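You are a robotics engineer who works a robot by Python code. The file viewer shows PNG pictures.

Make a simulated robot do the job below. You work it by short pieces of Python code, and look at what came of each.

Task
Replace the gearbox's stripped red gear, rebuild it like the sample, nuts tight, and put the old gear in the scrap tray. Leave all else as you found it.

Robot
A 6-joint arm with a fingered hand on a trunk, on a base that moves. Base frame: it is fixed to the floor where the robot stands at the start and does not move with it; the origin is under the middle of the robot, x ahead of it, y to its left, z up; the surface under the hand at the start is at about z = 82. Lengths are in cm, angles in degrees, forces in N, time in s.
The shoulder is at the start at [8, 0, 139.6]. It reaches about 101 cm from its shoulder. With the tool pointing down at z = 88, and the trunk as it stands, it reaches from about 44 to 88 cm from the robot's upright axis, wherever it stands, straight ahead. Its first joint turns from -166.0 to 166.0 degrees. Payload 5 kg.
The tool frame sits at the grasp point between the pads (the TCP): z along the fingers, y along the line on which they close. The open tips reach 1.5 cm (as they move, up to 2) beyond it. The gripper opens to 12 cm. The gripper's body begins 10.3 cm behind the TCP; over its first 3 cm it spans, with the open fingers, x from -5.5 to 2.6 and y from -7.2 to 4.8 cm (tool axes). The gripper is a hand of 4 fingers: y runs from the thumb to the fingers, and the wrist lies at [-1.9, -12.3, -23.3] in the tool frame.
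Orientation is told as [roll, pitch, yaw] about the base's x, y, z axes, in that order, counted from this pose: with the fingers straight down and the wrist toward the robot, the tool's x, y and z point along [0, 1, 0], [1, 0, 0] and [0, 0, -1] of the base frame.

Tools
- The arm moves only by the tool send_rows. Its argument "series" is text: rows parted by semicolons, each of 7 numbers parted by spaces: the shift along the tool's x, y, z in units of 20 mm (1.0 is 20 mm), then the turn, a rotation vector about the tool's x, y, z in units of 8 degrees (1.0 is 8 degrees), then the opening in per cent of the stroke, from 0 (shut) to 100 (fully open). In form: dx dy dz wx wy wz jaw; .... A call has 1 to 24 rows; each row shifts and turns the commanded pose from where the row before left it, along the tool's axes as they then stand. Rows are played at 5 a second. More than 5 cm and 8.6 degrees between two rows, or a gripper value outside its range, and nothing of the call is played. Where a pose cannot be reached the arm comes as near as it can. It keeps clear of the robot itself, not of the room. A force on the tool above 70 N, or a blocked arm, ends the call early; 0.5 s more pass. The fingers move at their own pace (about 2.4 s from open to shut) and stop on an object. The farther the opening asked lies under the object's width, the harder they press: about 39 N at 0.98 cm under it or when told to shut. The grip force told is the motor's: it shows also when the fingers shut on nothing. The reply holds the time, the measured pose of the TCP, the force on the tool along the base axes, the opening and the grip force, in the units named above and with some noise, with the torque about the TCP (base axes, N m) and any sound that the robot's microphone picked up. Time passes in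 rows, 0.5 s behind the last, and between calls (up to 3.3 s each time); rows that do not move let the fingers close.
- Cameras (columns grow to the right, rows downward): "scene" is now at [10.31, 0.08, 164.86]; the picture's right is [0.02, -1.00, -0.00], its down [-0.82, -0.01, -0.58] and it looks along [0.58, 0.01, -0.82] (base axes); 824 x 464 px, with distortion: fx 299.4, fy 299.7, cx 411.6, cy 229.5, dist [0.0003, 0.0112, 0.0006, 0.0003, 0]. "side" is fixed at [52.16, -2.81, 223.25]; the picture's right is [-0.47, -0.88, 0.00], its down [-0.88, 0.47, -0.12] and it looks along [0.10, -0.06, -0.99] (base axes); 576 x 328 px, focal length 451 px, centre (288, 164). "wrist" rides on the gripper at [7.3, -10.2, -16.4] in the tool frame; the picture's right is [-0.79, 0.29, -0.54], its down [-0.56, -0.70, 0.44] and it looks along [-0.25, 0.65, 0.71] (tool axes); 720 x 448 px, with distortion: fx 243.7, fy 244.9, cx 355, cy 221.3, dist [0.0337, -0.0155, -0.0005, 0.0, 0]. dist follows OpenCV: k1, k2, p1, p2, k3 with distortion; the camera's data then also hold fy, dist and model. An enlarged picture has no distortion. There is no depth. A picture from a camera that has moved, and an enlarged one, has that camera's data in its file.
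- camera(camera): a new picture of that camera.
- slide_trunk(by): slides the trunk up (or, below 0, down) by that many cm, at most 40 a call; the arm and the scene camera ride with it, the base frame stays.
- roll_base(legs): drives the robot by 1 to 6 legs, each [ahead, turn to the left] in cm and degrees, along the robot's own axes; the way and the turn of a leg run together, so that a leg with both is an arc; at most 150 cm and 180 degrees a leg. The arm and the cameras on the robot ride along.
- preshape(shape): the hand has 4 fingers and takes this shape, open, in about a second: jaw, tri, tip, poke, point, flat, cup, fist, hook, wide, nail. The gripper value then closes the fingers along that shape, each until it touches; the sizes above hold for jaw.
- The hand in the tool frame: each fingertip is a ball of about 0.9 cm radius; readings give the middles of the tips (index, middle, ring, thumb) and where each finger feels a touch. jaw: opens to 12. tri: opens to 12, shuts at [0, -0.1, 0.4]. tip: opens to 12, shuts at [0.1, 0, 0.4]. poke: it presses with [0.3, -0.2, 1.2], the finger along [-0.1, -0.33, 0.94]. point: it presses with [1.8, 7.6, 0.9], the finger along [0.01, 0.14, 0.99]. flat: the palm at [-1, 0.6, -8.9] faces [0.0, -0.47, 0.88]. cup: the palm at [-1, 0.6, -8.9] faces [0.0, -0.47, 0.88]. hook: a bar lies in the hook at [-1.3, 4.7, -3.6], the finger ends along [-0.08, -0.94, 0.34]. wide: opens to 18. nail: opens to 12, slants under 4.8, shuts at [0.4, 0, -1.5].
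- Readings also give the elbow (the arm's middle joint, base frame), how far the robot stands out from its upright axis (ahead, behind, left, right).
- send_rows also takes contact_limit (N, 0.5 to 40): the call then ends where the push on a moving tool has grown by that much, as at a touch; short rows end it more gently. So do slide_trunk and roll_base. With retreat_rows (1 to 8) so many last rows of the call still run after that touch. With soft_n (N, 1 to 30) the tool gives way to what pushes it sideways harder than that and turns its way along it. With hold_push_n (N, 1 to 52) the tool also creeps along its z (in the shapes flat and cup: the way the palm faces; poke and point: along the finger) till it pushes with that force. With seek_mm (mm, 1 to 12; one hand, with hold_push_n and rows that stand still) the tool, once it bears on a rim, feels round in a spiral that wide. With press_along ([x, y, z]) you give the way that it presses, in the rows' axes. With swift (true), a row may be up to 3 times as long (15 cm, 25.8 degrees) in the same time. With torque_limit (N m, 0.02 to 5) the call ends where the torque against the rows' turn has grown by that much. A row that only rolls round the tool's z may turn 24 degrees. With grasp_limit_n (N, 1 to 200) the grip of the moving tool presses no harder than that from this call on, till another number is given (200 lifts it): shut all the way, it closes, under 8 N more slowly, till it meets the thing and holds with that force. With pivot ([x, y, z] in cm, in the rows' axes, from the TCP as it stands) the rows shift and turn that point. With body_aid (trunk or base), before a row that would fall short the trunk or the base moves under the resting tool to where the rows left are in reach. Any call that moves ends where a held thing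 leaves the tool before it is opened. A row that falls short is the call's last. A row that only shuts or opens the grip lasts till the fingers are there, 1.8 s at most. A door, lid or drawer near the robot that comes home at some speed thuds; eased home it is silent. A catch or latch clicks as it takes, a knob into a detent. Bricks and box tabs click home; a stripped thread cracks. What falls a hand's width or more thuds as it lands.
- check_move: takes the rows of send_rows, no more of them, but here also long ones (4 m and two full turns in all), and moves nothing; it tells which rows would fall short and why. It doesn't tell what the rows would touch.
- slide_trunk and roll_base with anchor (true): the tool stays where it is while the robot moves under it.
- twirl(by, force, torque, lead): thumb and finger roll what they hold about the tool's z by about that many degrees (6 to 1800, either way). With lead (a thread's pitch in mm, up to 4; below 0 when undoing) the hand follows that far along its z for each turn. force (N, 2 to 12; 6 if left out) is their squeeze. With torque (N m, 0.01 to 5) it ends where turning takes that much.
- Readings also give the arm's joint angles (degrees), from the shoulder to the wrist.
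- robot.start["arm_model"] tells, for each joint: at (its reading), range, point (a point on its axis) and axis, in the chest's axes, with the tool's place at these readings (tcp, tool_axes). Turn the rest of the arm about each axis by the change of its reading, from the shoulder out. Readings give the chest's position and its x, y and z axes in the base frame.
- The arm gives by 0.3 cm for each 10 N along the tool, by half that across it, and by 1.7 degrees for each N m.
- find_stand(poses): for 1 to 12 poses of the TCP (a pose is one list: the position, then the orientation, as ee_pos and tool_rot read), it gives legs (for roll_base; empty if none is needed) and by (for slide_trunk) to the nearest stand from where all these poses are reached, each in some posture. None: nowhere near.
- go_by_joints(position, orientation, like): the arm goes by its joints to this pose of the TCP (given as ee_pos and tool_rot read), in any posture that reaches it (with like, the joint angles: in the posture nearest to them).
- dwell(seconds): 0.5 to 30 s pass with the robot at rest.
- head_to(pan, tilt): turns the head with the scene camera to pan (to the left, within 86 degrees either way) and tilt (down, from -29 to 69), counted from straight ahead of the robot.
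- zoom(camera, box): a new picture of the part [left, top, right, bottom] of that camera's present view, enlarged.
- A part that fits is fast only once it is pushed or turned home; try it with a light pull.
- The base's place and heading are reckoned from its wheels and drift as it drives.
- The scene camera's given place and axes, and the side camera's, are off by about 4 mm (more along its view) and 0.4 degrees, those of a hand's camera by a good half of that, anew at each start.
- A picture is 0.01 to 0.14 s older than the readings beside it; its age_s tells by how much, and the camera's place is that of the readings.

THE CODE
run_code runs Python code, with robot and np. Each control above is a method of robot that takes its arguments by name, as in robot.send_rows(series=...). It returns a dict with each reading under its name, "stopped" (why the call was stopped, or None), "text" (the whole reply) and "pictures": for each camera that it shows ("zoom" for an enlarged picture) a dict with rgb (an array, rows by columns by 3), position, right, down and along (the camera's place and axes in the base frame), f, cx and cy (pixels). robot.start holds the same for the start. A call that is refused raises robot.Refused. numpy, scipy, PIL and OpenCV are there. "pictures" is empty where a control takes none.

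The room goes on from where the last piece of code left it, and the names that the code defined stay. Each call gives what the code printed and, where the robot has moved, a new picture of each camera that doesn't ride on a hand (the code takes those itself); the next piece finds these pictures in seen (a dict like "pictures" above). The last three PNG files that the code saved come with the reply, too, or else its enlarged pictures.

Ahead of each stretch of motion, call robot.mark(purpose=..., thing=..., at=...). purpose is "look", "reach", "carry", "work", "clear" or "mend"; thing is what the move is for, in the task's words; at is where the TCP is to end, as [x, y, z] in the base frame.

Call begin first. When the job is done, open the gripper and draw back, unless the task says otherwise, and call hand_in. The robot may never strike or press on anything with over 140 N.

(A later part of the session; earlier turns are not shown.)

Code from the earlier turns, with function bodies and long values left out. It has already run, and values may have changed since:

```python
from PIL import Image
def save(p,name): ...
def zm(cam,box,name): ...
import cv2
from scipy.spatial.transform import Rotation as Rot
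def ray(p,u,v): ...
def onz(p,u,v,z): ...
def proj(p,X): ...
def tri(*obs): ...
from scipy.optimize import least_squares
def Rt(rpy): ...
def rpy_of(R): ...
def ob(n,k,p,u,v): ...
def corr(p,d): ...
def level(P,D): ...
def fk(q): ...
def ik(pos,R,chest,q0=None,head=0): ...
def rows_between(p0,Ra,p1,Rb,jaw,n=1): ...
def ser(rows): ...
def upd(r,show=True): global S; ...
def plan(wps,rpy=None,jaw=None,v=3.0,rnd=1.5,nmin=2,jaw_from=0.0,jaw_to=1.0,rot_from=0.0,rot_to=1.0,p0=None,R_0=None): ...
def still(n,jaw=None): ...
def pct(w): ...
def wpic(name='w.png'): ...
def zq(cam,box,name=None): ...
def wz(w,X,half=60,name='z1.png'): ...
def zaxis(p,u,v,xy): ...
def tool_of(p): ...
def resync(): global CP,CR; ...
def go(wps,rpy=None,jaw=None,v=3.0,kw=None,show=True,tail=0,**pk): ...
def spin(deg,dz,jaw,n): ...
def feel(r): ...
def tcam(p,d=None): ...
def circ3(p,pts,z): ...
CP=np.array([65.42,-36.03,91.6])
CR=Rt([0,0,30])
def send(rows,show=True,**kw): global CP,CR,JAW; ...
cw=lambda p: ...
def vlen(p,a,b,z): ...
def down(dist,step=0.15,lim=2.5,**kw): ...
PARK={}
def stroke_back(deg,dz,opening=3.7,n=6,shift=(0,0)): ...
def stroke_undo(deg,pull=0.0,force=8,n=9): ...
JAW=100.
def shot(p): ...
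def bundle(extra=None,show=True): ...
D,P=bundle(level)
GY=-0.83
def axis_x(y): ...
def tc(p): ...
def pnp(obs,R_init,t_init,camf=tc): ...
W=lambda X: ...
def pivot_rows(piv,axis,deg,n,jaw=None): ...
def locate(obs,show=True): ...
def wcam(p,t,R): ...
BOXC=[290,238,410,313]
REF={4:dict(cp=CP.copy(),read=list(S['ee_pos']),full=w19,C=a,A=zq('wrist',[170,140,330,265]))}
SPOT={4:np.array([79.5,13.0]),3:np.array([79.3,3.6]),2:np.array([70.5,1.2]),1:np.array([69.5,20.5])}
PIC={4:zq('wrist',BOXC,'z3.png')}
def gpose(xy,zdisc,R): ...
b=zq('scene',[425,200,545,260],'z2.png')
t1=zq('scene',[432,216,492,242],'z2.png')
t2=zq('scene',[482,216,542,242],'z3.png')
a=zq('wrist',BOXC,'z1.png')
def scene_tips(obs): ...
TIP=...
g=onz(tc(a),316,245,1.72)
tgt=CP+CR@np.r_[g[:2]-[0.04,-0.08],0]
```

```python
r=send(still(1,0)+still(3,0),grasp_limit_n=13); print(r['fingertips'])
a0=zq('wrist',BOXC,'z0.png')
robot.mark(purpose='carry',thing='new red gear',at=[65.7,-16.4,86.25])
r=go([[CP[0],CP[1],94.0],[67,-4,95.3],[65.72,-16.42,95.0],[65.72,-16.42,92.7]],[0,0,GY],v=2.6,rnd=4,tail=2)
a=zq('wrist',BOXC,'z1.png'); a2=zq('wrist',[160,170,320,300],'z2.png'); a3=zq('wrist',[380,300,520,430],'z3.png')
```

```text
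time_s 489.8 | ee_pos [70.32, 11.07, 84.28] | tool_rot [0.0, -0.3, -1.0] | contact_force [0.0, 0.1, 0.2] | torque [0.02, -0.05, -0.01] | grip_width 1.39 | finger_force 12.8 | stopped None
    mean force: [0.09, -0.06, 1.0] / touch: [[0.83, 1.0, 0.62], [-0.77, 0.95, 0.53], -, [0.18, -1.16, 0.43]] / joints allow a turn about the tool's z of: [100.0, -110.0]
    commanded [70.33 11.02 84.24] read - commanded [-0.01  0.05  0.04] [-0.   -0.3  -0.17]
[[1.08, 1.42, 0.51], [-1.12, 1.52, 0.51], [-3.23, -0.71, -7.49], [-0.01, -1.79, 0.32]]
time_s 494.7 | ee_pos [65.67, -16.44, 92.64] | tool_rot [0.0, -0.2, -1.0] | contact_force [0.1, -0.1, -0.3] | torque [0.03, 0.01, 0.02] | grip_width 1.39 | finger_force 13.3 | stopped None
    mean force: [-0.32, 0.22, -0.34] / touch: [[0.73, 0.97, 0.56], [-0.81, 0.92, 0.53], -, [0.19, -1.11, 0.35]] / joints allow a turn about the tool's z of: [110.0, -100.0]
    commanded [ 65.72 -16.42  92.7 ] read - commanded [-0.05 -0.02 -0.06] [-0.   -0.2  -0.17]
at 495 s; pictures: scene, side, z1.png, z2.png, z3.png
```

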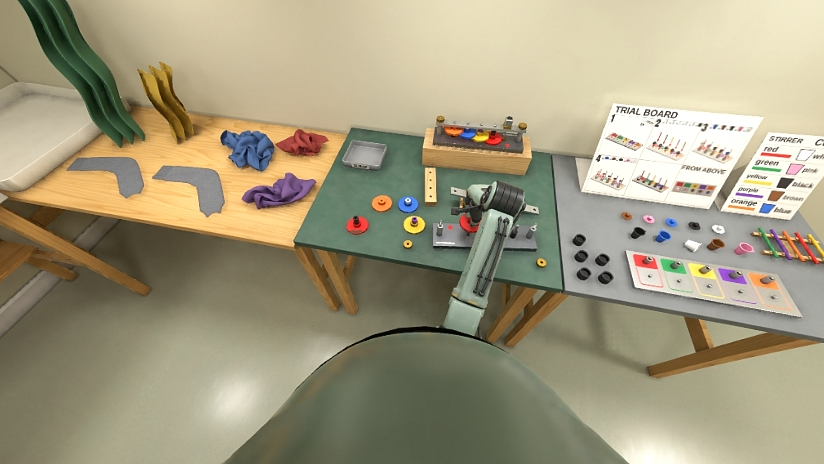

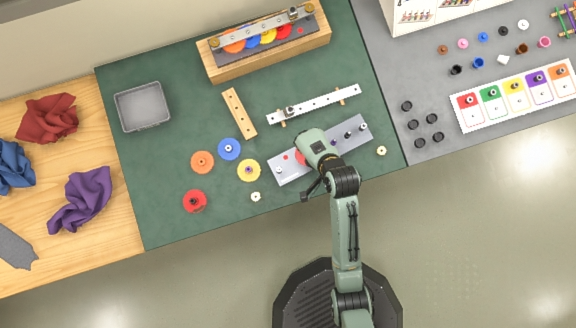

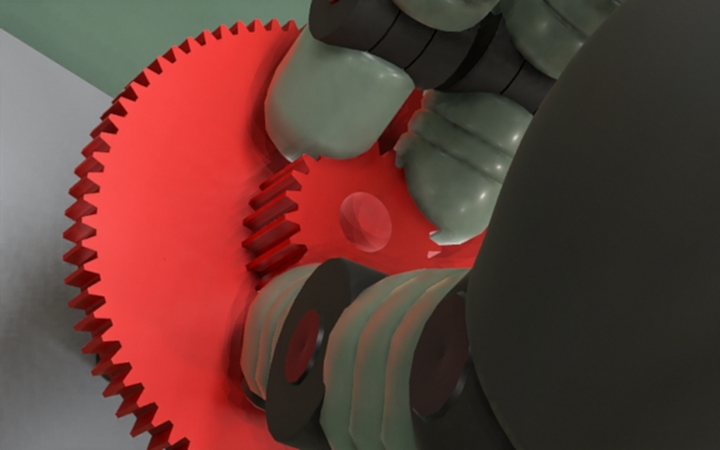

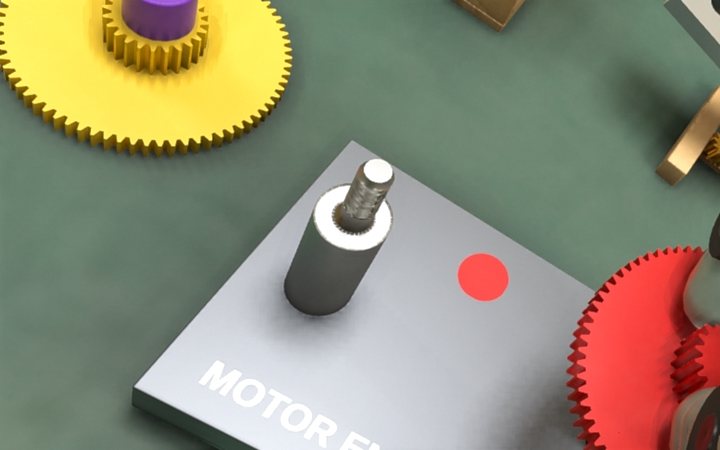

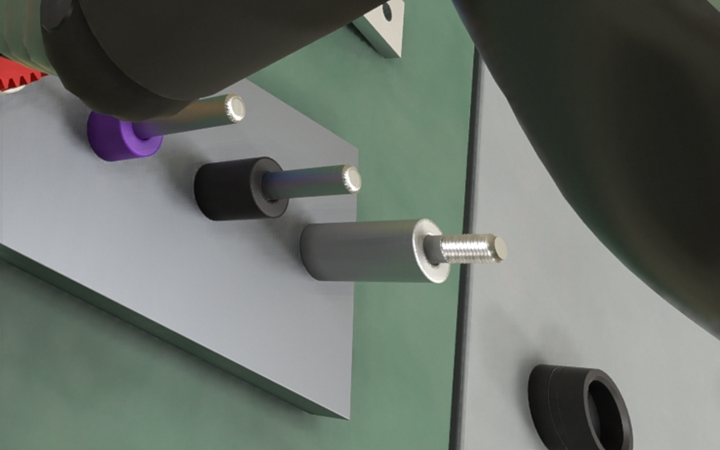

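```python
def colmask(p,col):
    im=np.asarray(p['rgb']).astype(np.uint8); hsv=cv2.cvtColor(cv2.GaussianBlur(im,(3,3),0),cv2.COLOR_RGB2HSV).astype(int)
    h,s,v=hsv[...,0]*2,hsv[...,1],hsv[...,2]
    hc={'red':0,'orange':20,'yellow':48,'blue':218}[col]
    dh=np.abs((h-hc+180)%360-180)
    return ((dh<{'red':14,'orange':12,'yellow':14,'blue':16}[col])&(s>150)&(v>35)).astype(np.uint8)
def rim_pts(p,col,xmax=290):
    m=colmask(p,col); n,lab,st,_=cv2.connectedComponentsWithStats(m); k=1+np.argmax(st[1:,4]); m=(lab==k).astype(np.uint8)
    c=max(cv2.findContours(m,cv2.RETR_EXTERNAL,cv2.CHAIN_APPROX_NONE)[0],key=len); h=cv2.convexHull(c)[:,0,:].astype(float)
    return h[(h[:,0]<xmax)&(h[:,1]<m.shape[0]-4)&(h[:,1]>2)&(h[:,0]>2)]
def fit_gear(p,col,hole=None,Rg=3.69,free_tilt=False,z0=0.3,show=True,xmax=290):
    pts=rim_pts(p,col,xmax); c=tc(p); th=np.linspace(0,2*np.pi,360,endpoint=False)
    def model(x):
        Q=Rot.from_rotvec(np.radians([x[3],x[4],0])).as_matrix()
        ring=lambda z:(np.c_[Rg*np.cos(th),Rg*np.sin(th),np.full_like(th,z)]@Q.T+x[:3])
        return cv2.convexHull(proj(c,np.r_[ring(1.25),ring(1.95)]).astype(np.float32)),Q
    def f(x):
        H,Q=model(x); H=H[:,0,:].astype(float)
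        e=H-np.roll(H,1,0); L=np.linalg.norm(e,axis=1); nrm=np.c_[e[:,1],-e[:,0]]/np.maximum(L,1e-9)[:,None]
        nrm*=np.sign(np.sum(nrm*(H-H.mean(0)),1))[:,None]
        d=(pts@nrm.T-np.sum(nrm*H,1)).max(1)
        res=list(d/1.0)+[(x[2]-z0)/0.08]+list(x[3:5]/(1.5 if free_tilt else 0.01))
        if hole is not None: res+=list((proj(c,x[:3])[0]-hole)/0.5)
        return np.array(res)
    s=least_squares(f,[0.01,-0.1,z0,0.1,0.1],loss='soft_l1',diff_step=None,x_scale=[1,1,1,10,10],jac=lambda x:np.array([(f(x+h)-f(x-h))/(2*np.abs(h).sum()) for h in np.diag([.01,.01,.01,.1,.1])]).T)
    x=s.x;Q=model(x)[1]
    if show: print('gear top',x[:3],'tilt',x[3:],'bottom',x[:3]+Q@[0,0,1.95],'n',len(pts),'rms',np.sqrt(np.mean(s.fun[:len(pts)]**2)))
    return x[:3],x[:3]+Q@[0,0,1.95]
fit_gear(a,'red',(365.5,222)); gt,gb=fit_gear(a,'red',(365.5,222),free_tilt=True); fit_gear(a,'red',None,z0=0.33)
fit_gear(PIC[4],'orange',(367.5,220));fit_gear(PIC[4],'orange',(367.5,220),free_tilt=True); fit_gear(REF[1]['held'],'red',None)
PP=dict(P); 
t,R=locate([(a2,378,170,'studL'),(a2,133,387,'baseFL'),(a2,352,140,'baseBL'),(a3,237,108,TIP['s3']),(a3,354,179,TIP['s4']),(a3,501,249,'studR'),(a3,350,418,'baseFR')])
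print('bore bottom',t+R@gb,'shaft',TIP['s1'],P['s1'])
```

```text
gear top [-0.04 -0.01  0.5 ] tilt [ 0. -0.] bottom [-0.04 -0.01  2.45] n 30 rms 0.7544193829191521
gear top [ 0.02 -0.04  0.37] tilt [ 1.02 -1.44] bottom [-0.03 -0.08  2.32] n 30 rms 0.40278733624572965
gear top [-0.06  0.05  0.63] tilt [ 0. -0.] bottom [-0.06  0.05  2.58] n 30 rms 0.503859539134391
gear top [ 0.01 -0.02  0.34] tilt [ 0. -0.] bottom [ 0.01 -0.02  2.29] n 31 rms 0.44559249173038223
gear top [ 0.02 -0.03  0.32] tilt [ 0.35 -0.08] bottom [ 0.02 -0.04  2.27] n 31 rms 0.3818465088469284
gear top [-0.21  0.6   1.46] tilt [-0. -0.] bottom [-0.21  0.6   3.41] n 27 rms 16.891244224323874
located [ 65.77 -16.47  92.61] [-0.06 -0.09 -1.07] minus commanded [ 0.05 -0.05 -0.09] res [0.01 0.02 0.02 0.03 0.01 0.01 0.02]
bore bottom [ 65.69 -16.5   90.29] shaft [ 65.63 -16.45  89.93] [ 65.63 -16.42  89.93]
at 495 s; pictures: none, as the robot has not moved
```

```python
def insert(corr_xy,depth,step=0.12,lim=2.5,first=0.1):
    n=int(np.ceil((depth-first)/step))
    rows=[np.r_[CR.T@np.r_[corr_xy,-first]/2,0,0,0,JAW]]+[np.r_[CR.T@np.array([0,0,-(depth-first)/n])/2,0,0,0,JAW]]*n+still(2)
    return send(rows,contact_limit=lim)
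robot.mark(purpose='work',thing='new red gear',at=[65.67,-16.38,86.3])
r=insert([-0.06,0.06],1.6)
a=zq('wrist',BOXC,'z1.png')
```

```text
time_s 498.1 | ee_pos [65.55, -16.51, 91.02] | tool_rot [0.0, -0.2, -1.0] | contact_force [0.3, -0.4, -0.1] | torque [-0.02, 0.03, 0.03] | grip_width 1.14 | finger_force 12.9 | stopped None
    mean force: [-0.55, 0.17, -0.59] / touch: [[0.69, 0.9, 0.55], [-0.84, 0.87, 0.55], -, [0.21, -1.12, 0.41]] / joints allow a turn about the tool's z of: [110.0, -120.0]
    commanded [ 65.66 -16.36  91.1 ] read - commanded [-0.11 -0.15 -0.08] [-0.   -0.2  -0.17]
at 498 s; pictures: scene, side, z1.png
```

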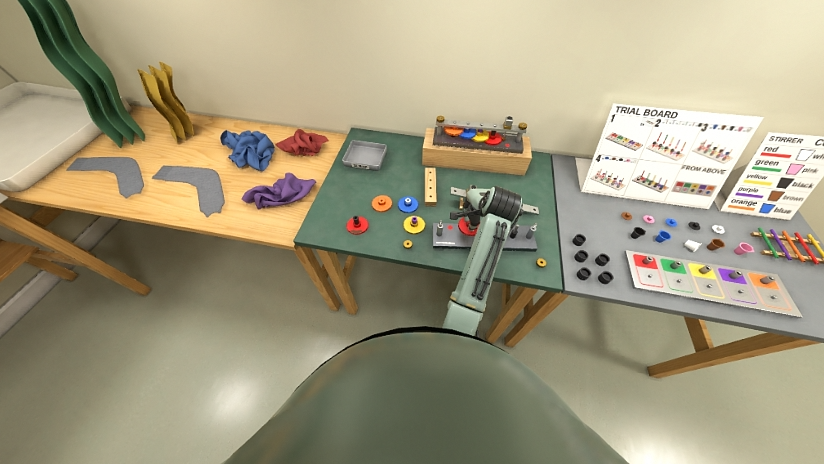

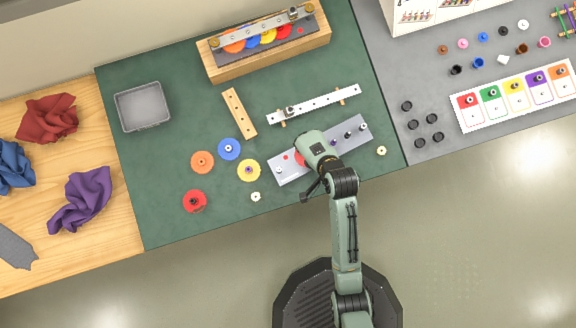

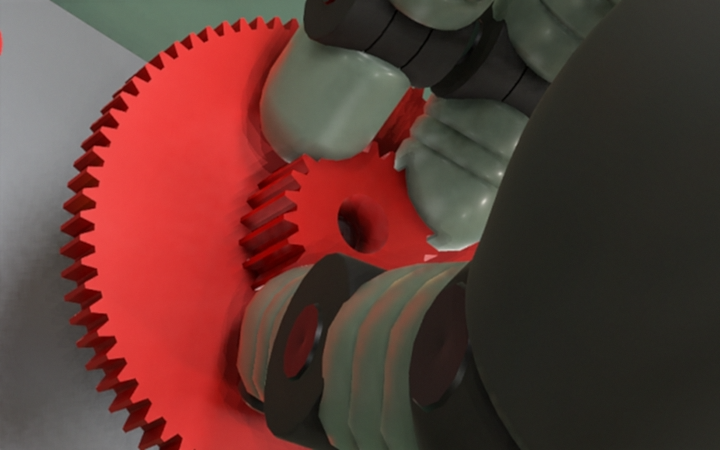

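```python
def seat(zend,lim=3.0,fast=0.35):
    d=CP[2]-zend; n1=int(np.ceil((d-0.55)/fast)); dn=lambda x: np.r_[CR.T@np.array([0,0,-x])/2,0,0,0,JAW]
    rows=[dn((d-0.55)/n1)]*n1+[dn(0.11)]*8
    return send((rows+still(2))[:24],contact_limit=lim)
r=seat(86.25)
a=zq('wrist',BOXC,'z1.png'); a2=zq('wrist',[140,140,300,290],'z2.png')
```

```text
time_s 502.6 | ee_pos [65.77, -16.42, 86.2] | tool_rot [0.0, -0.2, -1.0] | contact_force [1.2, -0.9, 0.2] | torque [0.0, 0.03, -0.01] | grip_width 1.15 | finger_force 13.0 | stopped stopped in row 20: the force on the tool changed by as much as was asked; the commanded pose now lies on the row's line, as far along as the tool got
    touch: [[0.71, 0.98, 0.48], [-0.86, 0.91, 0.52], -, [0.24, -1.14, 0.46]] / joints allow a turn about the tool's z of: [150.0, -110.0] / stopped in row 20: the force on the tool changed by as much as was asked; the commanded pose now lies on the row's line, as far along as the tool got
    commanded [ 65.66 -16.36  86.2 ] read - commanded [ 0.11 -0.06  0.  ] [-0.   -0.2  -0.17]
at 503 s; pictures: scene, side, z1.png, z2.png
```

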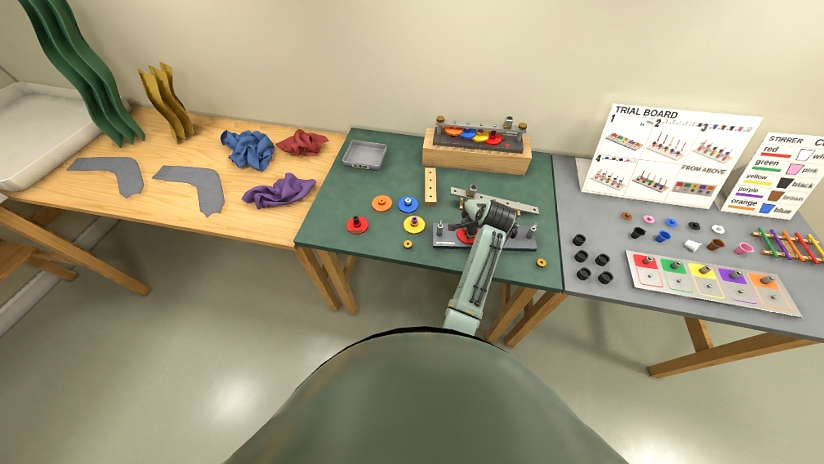

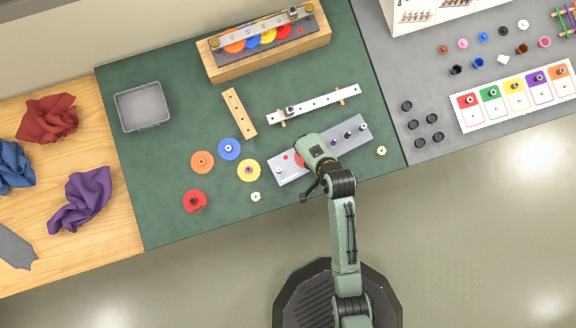

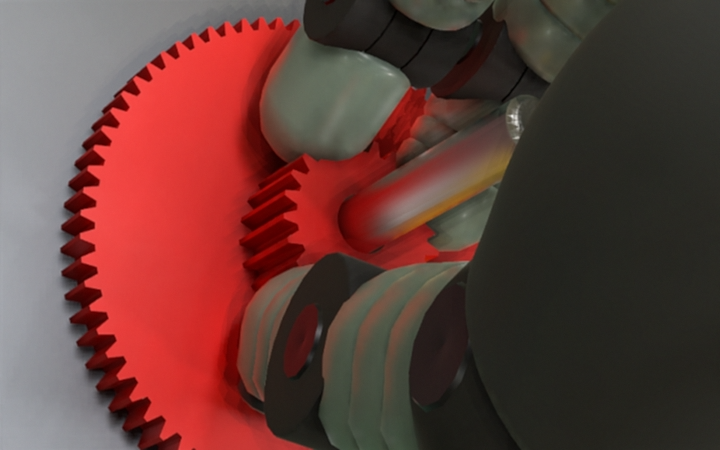

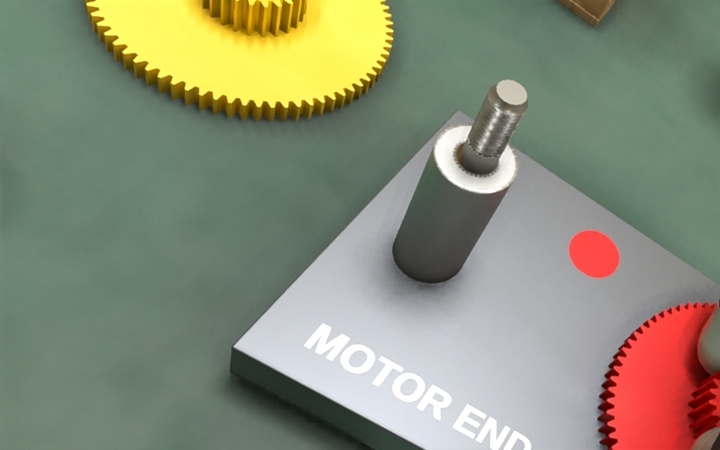

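```python
robot.mark(purpose='clear',thing='new red gear',at=[65.66,-16.36,92])
send(still(1,pct(3.6)),show=False)
g1=onz(tc(PIC[1]),480,160,-2.4); print(g1)
xy=np.array([69.75,20.5])
robot.mark(purpose='reach',thing='black sleeve',at=[*xy,86.5])
r=go([[CP[0],CP[1],94.5],[66.5,-4,94.5],[*xy,92],[*xy,88.3]],[0,0,GY],pct(3.2),v=3.4,rnd=4,jaw_from=0.4,tail=1)
a=zq('wrist',BOXC,'z1.png'); b=zq('scene',[432,212,512,252],'z2.png')
```

```text
[ 0.03 -0.06 -2.4 ]
time_s 508.8 | ee_pos [69.94, 20.45, 88.16] | tool_rot [0.0, -0.2, -1.0] | contact_force [-0.9, -0.3, 0.1] | torque [0.02, 0.02, 0.02] | grip_width 3.09 | finger_force 0.2 | stopped None
    joints allow a turn about the tool's z of: [90.0, -110.0]
    commanded [69.75 20.5  88.3 ] read - commanded [ 0.19 -0.05 -0.14] [-0.   -0.2  -0.17]
at 509 s; pictures: scene, side, z1.png, z2.png
```

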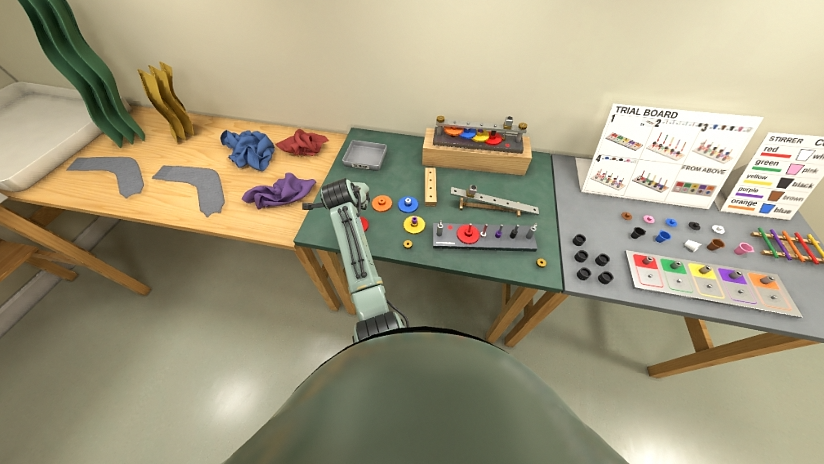

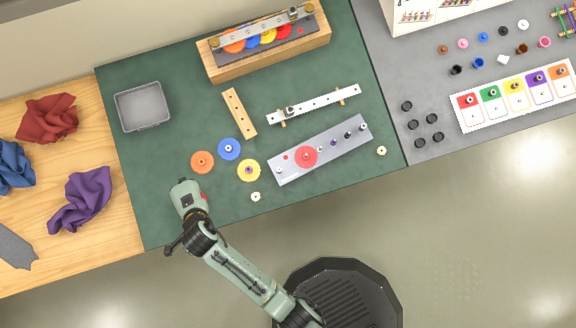

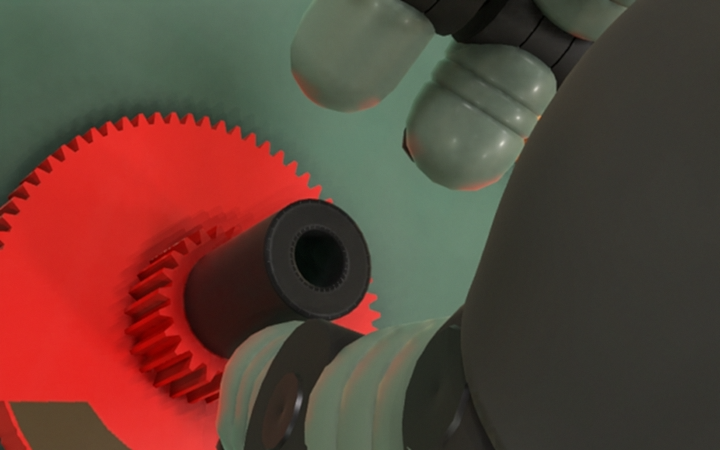

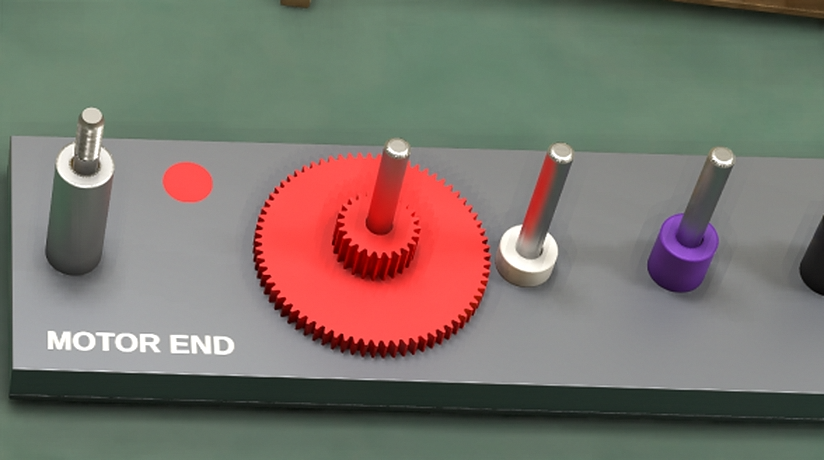

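```python
def fit_circle(p,pts,rad,z0,camf=tc):
    c=camf(p); cc,r_,sd=circ3(c,pts,z0); oz=c['position'][2]; z=oz+(z0-oz)*rad/r_; cc2,_,_=circ3(c,pts,z); return np.r_[cc,z0],r_,np.r_[cc2,z]
print(fit_circle(a,[(266,252),(312,199),(371,266),(325,320),(283,207),(355,219),(283,301)],0.88,1.57))
g=onz(tc(a),319,259,1.57); print(g)
tgt=CP+CR@np.r_[g[:2]-[0.02,0.03],0]; tgt[2]=85.85
r=go([tgt],[0,0,GY],pct(2.6),v=1.0,tail=2)
a0=zq('wrist',BOXC,'z1.png')
```

```text
(array([-0.01, -0.24,  1.57]), np.float64(0.9002056113925501), array([ 0.15, -0.46,  1.16]))
[-0.01 -0.26  1.57]
time_s 510.1 | ee_pos [69.58, 20.4, 85.8] | tool_rot [0.0, -0.3, -1.0] | contact_force [0.2, 0.0, 0.0] | torque [0.01, 0.02, -0.03] | grip_width 2.58 | finger_force 0.1 | stopped None
    mean force: [-0.29, 0.41, 0.22] / joints allow a turn about the tool's z of: [90.0, -110.0]
    commanded [69.46 20.47 85.85] read - commanded [ 0.12 -0.07 -0.05] [-0.   -0.3  -0.17]
at 510 s; pictures: scene, side, z1.png
```

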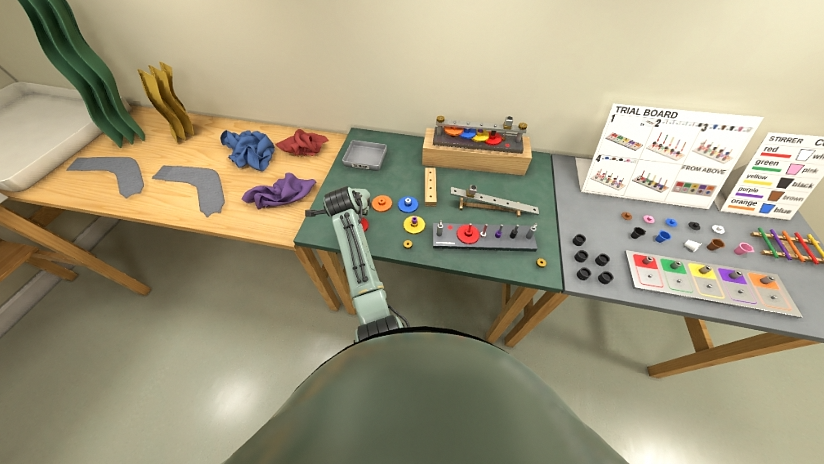

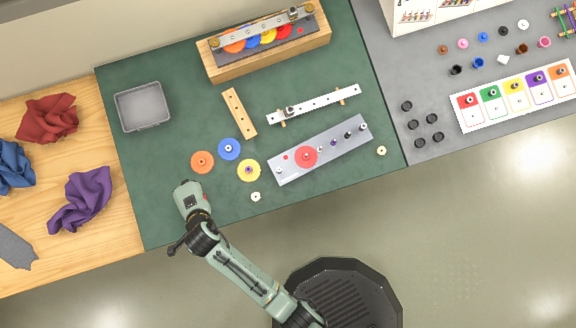

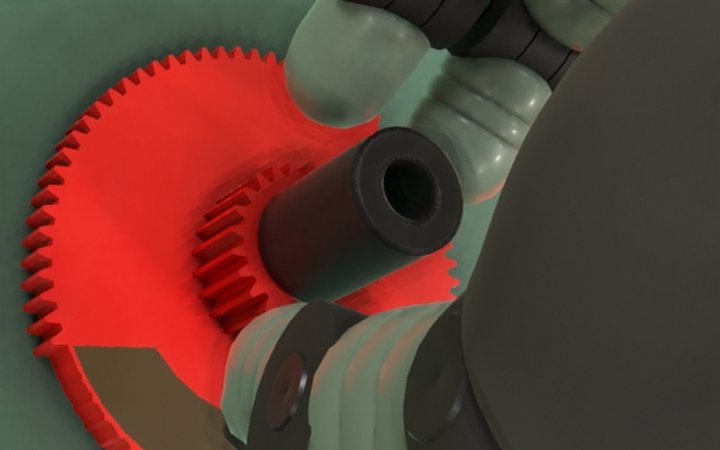

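```python
print(onz(tc(a0),409,191,-0.85))
r=send(still(1,0)+still(3,0),grasp_limit_n=7); print(r['fingertips'])
a=zq('wrist',BOXC,'z1.png')
```

```text
[ 0.11 -0.02 -0.85]
time_s 512.1 | ee_pos [69.57, 20.4, 85.8] | tool_rot [0.0, -0.2, -1.0] | contact_force [-0.6, -0.3, 0.1] | torque [0.0, 0.01, 0.03] | grip_width 0.67 | finger_force 6.9 | stopped None
    mean force: [-0.03, -0.1, -0.12] / touch: [[0.85, 0.71, 0.53], [-0.61, 0.77, 0.5], -, [-0.08, -0.72, 0.41]] / joints allow a turn about the tool's z of: [90.0, -110.0]
    commanded [69.46 20.47 85.85] read - commanded [ 0.11 -0.07 -0.05] [-0.   -0.2  -0.17]
[[1.13, 1.28, 0.5], [-1.16, 1.24, 0.6], [-3.31, -0.7, -7.58], [0.0, -1.52, 0.41]]
at 512 s; pictures: scene, side, z1.png
```

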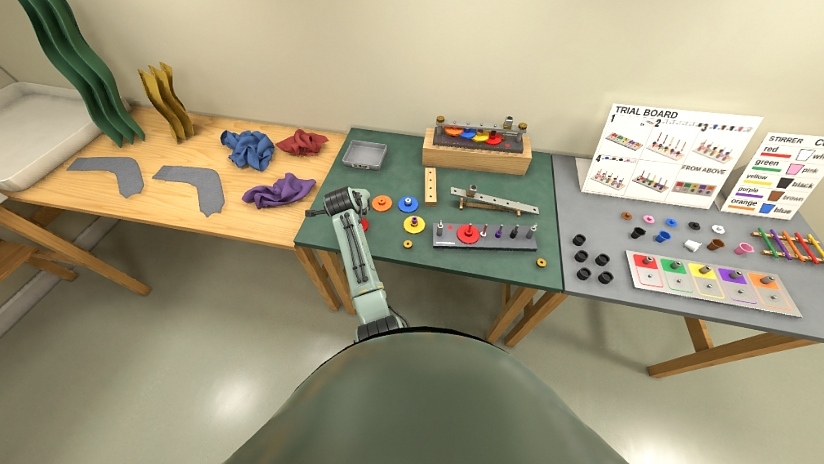

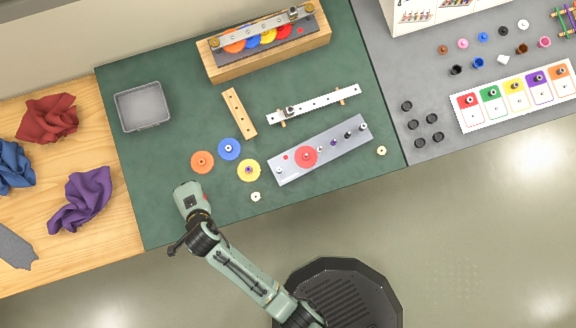

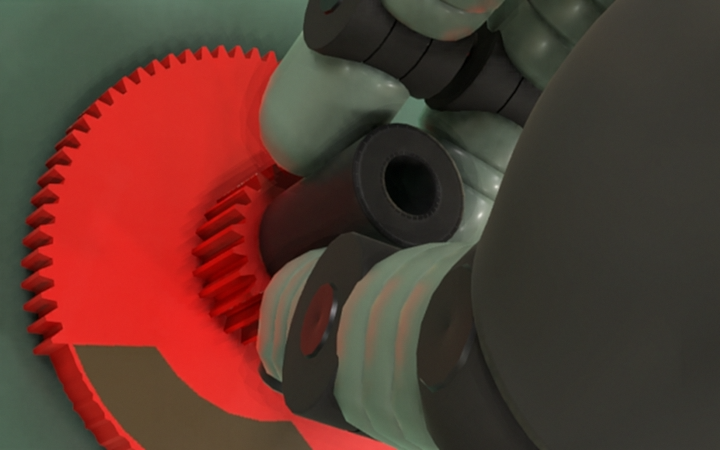

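```python
robot.mark(purpose='carry',thing='black sleeve',at=[65.6,-16.5,87.8])
r=go([[CP[0],CP[1],93.5],[66.5,-4,95.0],[65.6,-16.5,94.7],[65.6,-16.5,92.4]],[0,0,GY],v=3.0,rnd=4,tail=1)
a=zq('wrist',BOXC,'z1.png'); a2=zq('wrist',[160,170,320,300],'z2.png'); a3=zq('wrist',[380,300,520,430],'z3.png')
```

```text
time_s 517.1 | ee_pos [65.36, -16.55, 92.54] | tool_rot [0.0, -0.2, -1.0] | contact_force [-0.5, -0.6, 0.1] | torque [-0.01, -0.02, 0.02] | grip_width 0.62 | finger_force 4.5 | stopped None
    touch: [[0.88, 0.68, 0.51], [-0.47, 0.77, 0.53], -, [-0.12, -0.71, 0.4]] / joints allow a turn about the tool's z of: [110.0, -100.0]
    commanded [ 65.6 -16.5  92.4] read - commanded [-0.24 -0.05  0.14] [-0.   -0.2  -0.17]
at 517 s; pictures: scene, side, z1.png, z2.png, z3.png
```

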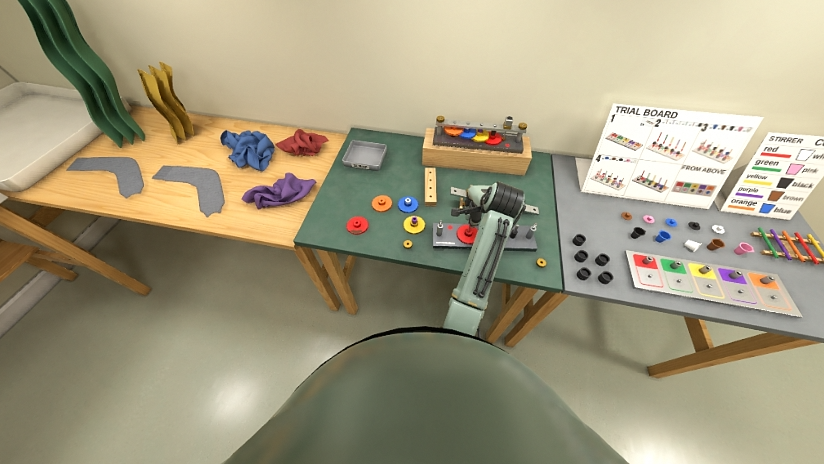

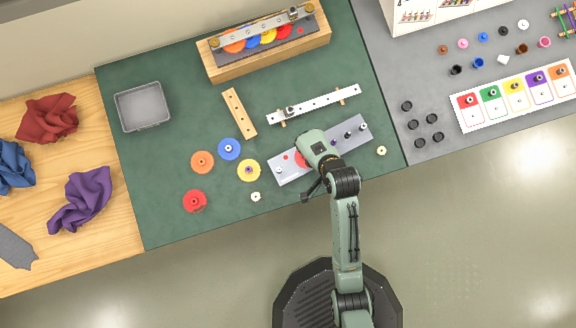

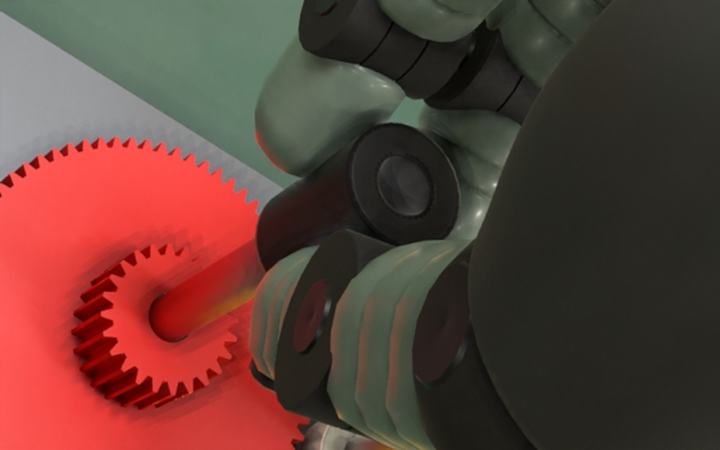

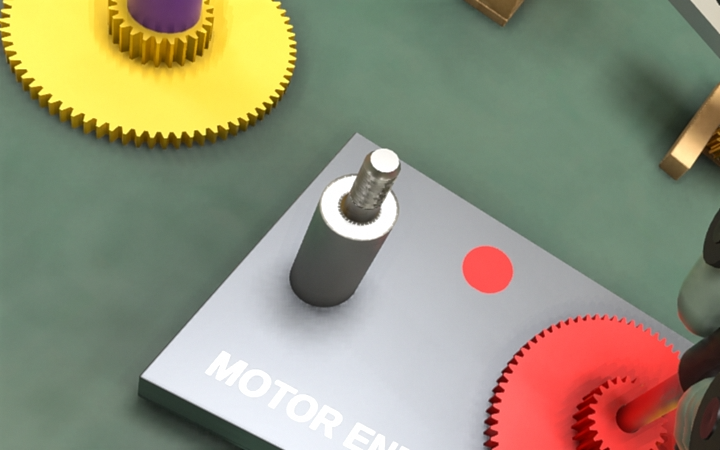

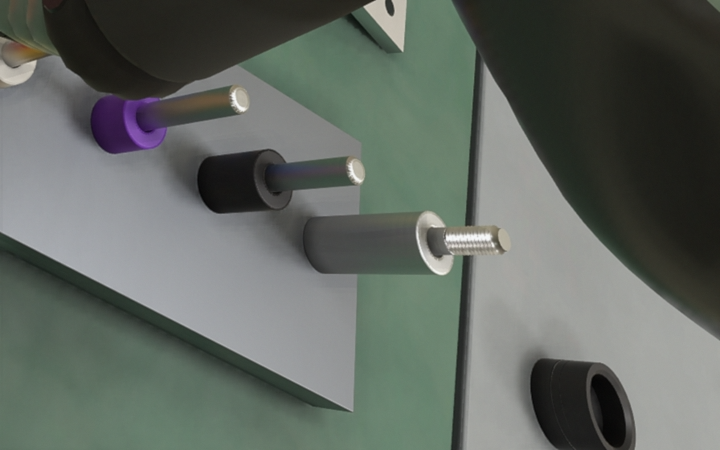

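```python
t,R=locate([(a2,385,160,'studL'),(a2,139,376,'baseFL'),(a2,356,133,'baseBL'),(a3,241,99.5,TIP['s3']),(a3,357.5,171,TIP['s4']),(a3,504.5,240,'studR'),(a3,353,411,'baseFR')])
top=onz(tc(a),404,185,-0.85); print(top)
sb=np.array([0.14,0.0,1.85])
print('red bore',onz(wcam(a,t,R),171,317,85.95))
TIPb=scene_tips([(b,92,115.5,'studL'),(b,397,146.5,'s1'),(b,561.5,151,'s2'),(b,721.5,155,'s3'),(t2,741.5,155,'studR')]); print(TIPb)
bot=t+R@sb; e=(TIPb['s1']+P['s1'])/2-bot; print(bot,e)
robot.mark(purpose='work',thing='black sleeve',at=[65.6,-16.5,87.8])
r=insert(e[:2],1.7,lim=2.0)
a=zq('wrist',BOXC,'z1.png')
```

```text
located [ 65.54 -16.49  92.46] [-0.07 -0.19 -1.05] minus commanded [-0.06  0.01  0.06] res [0.02 0.01 0.02 0.03 0.01 0.01 0.01]
[ 0.2   0.02 -0.85]
red bore [ 65.62 -16.36  85.95]
stud errors [ 0.01 -0.05  0.  ] [ 0.09 -0.06  0.  ]
{'studL': array([65.78, -7.05, 91.06]), 's1': array([ 65.64, -16.3 ,  89.93]), 's2': array([ 65.59, -21.23,  89.92]), 's3': array([ 65.53, -26.01,  89.93]), 'studR': array([ 65.36, -36.05,  91.04])}
[ 65.55 -16.35  90.61] [ 0.09 -0.01 -0.68]
time_s 519.2 | ee_pos [65.56, -16.5, 91.86] | tool_rot [0.0, -0.2, -1.0] | contact_force [0.3, -0.3, 0.6] | torque [-0.01, -0.03, 0.02] | grip_width 0.63 | finger_force 5.9 | stopped stopped in row 8: the force on the tool changed by as much as was asked; the commanded pose now lies on the row's line, as far along as the tool got
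    touch: [[0.73, 0.69, 0.52], [-0.51, 0.75, 0.51], -, [-0.18, -0.68, 0.37]] / joints allow a turn about the tool's z of: [110.0, -120.0] / stopped in row 8: the force on the tool changed by as much as was asked; the commanded pose now lies on the row's line, as far along as the tool got
    commanded [ 65.69 -16.51  91.86] read - commanded [-0.13  0.01 -0.  ] [-0.   -0.2  -0.17]
at 519 s; pictures: scene, side, z1.png
```

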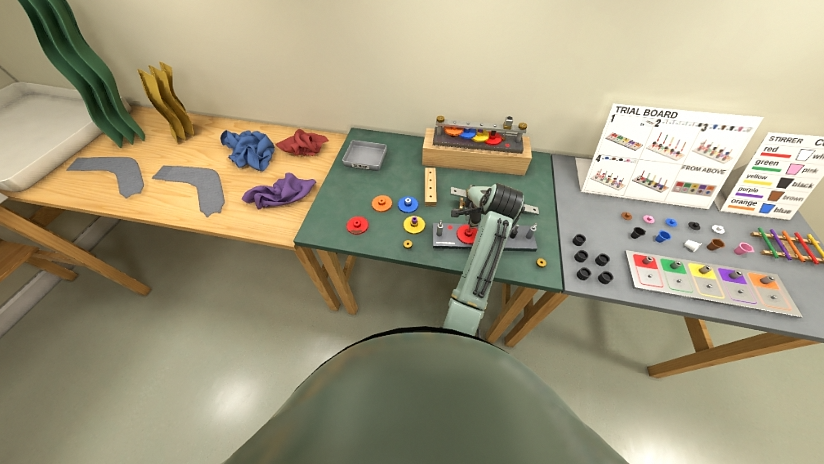

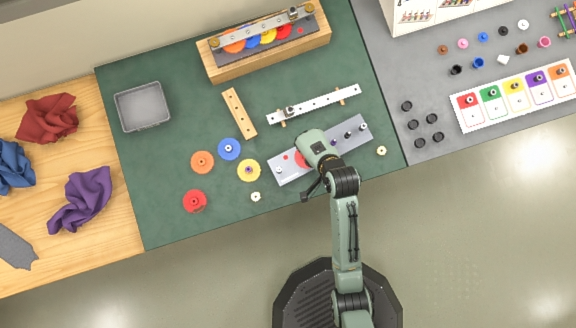

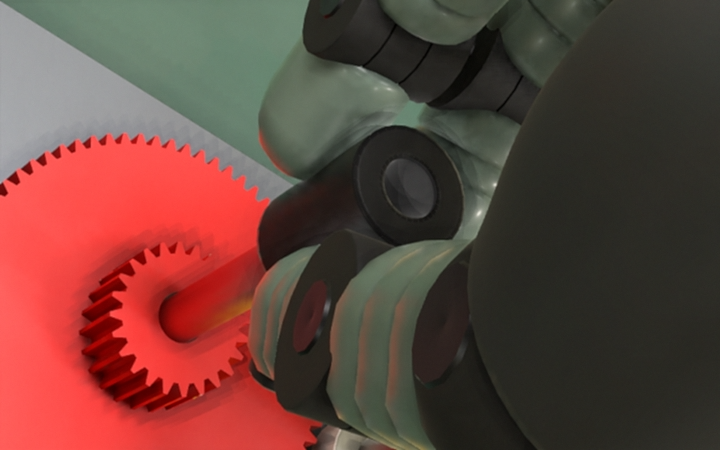

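```python
a2=zq('wrist',[160,170,320,300],'z2.png'); b=zq('scene',[455,205,490,240],'z3.png'); a4=zq('wrist',[308,255,368,300],'z1.png'); a3=zq('wrist',[380,300,520,430])
```

```text
at 519 s; pictures: z2.png, z3.png, z1.png
```

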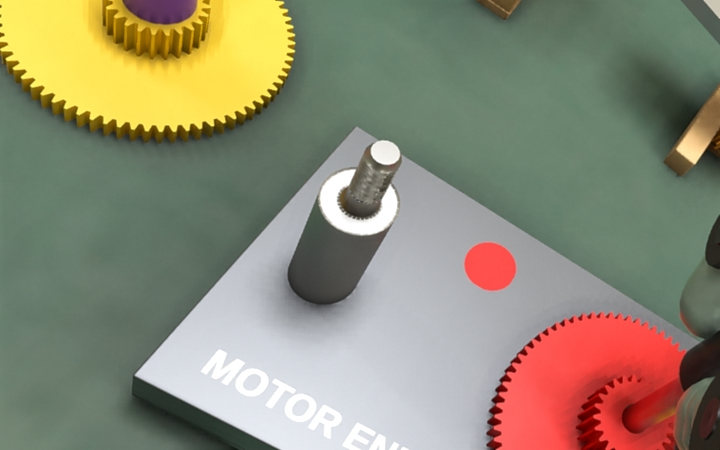

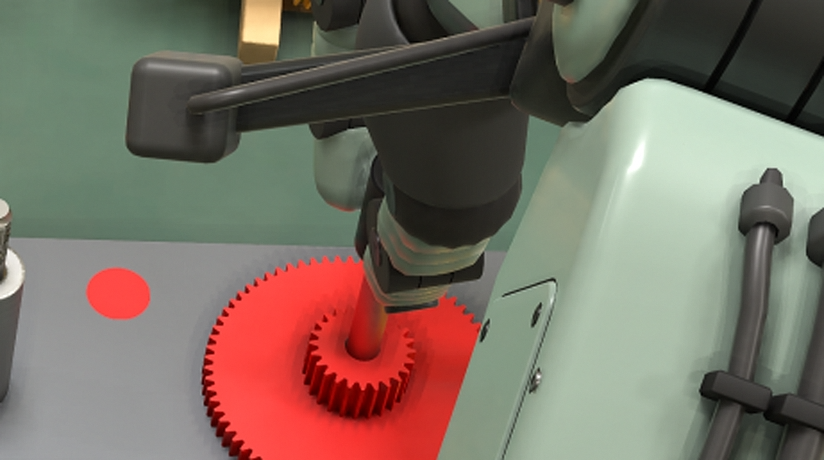

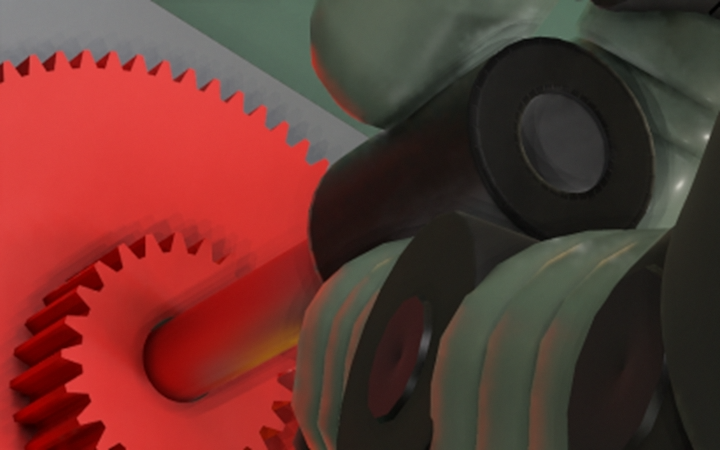

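```python
t,R=locate([(a2,386,152,'studL'),(a2,133,375,'baseFL'),(a2,356,127,'baseBL')])
def ringpts(c,r,R=np.eye(3),n=90):
    th=np.linspace(0,2*np.pi,n); return np.c_[r*np.cos(th),r*np.sin(th),0*th]@R.T+c
def overlay(p,cam,rings,name):
    im=np.ascontiguousarray(np.asarray(p['rgb']).astype(np.uint8))
    for pts,col in rings:
        uv=proj(cam,pts); cv2.polylines(im,[np.round(uv*16).astype(np.int32)],False,col,1,cv2.LINE_AA,4)
    Image.fromarray(im).save(name)
c=wcam(a4,t,R)
top=onz(tc(a4),562,143,-0.85); print(top)
rings=[(ringpts(t+R@top,0.9),(0,255,0)),(ringpts(t+R@(top+[0,0,2.7]),0.9),(0,255,0)),(ringpts(t+R@(top+[0,0,2.7]),0.43),(0,255,0)),
       (ringpts(np.array([65.64,-16.3,89.8]),0.39),(0,255,255)),(ringpts(np.array([65.62,-16.36,85.95]),0.43),(0,255,255))]
overlay(a4,c,rings,'o.png'); print(t+R@(top+[0,0,2.7]))
```

```text
located [ 65.69 -16.53  91.85] [ 0.   -0.25 -1.12] minus commanded [-0.   -0.02 -0.01] res [0.02 0.01 0.02]
[ 0.13  0.01 -0.85]
[ 65.71 -16.4   90.  ]
at 519 s; pictures: o.png
```

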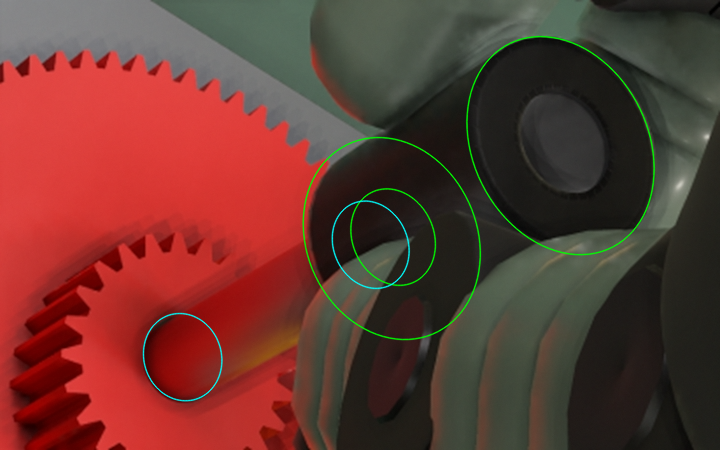

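```python
r=insert([-0.08,0.14],1.1,lim=2.5,first=-0.12)
a=zq('wrist',BOXC,'z1.png')
```

```text
time_s 522.1 | ee_pos [65.68, -16.36, 90.88] | tool_rot [0.0, -0.2, -1.0] | contact_force [-0.6, 0.2, 0.5] | torque [0.05, -0.02, -0.01] | grip_width 0.65 | finger_force 5.2 | stopped None
    mean force: [-0.4, -0.16, 0.01] / touch: [[0.76, 0.73, 0.48], [-0.49, 0.88, 0.48], -, [-0.08, -0.64, 0.34]] / joints allow a turn about the tool's z of: [110.0, -120.0]
    commanded [ 65.61 -16.37  90.76] read - commanded [0.07 0.01 0.12] [-0.   -0.2  -0.17]
at 522 s; pictures: scene, side, z1.png
```

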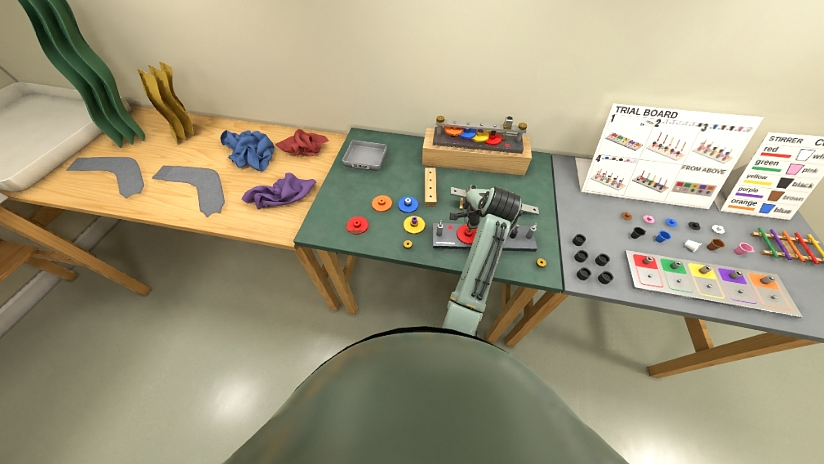

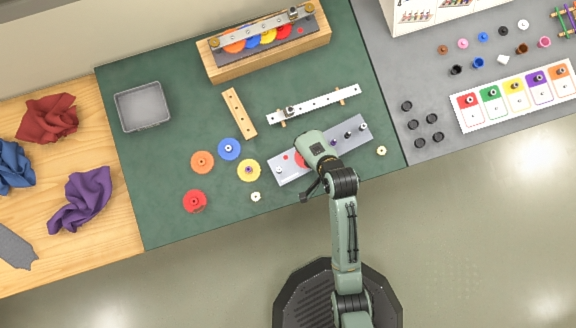

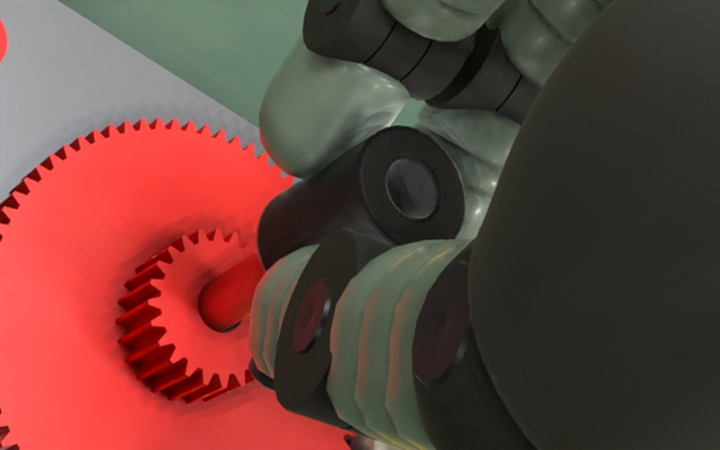

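```python
def seat(zend,lim=3.0,fast=0.35,shift=(0,0)):
    d=CP[2]-zend; n1=int(np.ceil((d-0.45)/fast)); dn=lambda x,s=(0,0): np.r_[CR.T@np.r_[s,-x]/2,0,0,0,JAW]
    rows=[dn((d-0.45)/n1,np.array(shift)/n1)]*n1+[dn(0.11)]*8
    return send((rows+still(2))[:24],contact_limit=lim)
r=seat(87.8,lim=2.5,shift=(0.0,-0.12))
a=zq('wrist',BOXC,'z1.png')
```

```text
time_s 526.0 | ee_pos [65.62, -16.52, 87.88] | tool_rot [0.0, -0.3, -1.0] | contact_force [-0.2, -0.1, 1.0] | torque [-0.04, -0.02, 0.0] | grip_width 0.77 | finger_force 5.5 | stopped stopped in row 17: the force on the tool changed by as much as was asked; the commanded pose now lies on the row's line, as far along as the tool got
    touch: [[0.71, 0.74, 0.55], [-0.57, 0.79, 0.52], -, [-0.16, -0.71, 0.3]] / joints allow a turn about the tool's z of: [130.0, -110.0] / stopped in row 17: the force on the tool changed by as much as was asked; the commanded pose now lies on the row's line, as far along as the tool got
    commanded [ 65.61 -16.49  87.88] read - commanded [ 0.01 -0.03 -0.  ] [-0.   -0.3  -0.17]
at 526 s; pictures: scene, side, z1.png
```

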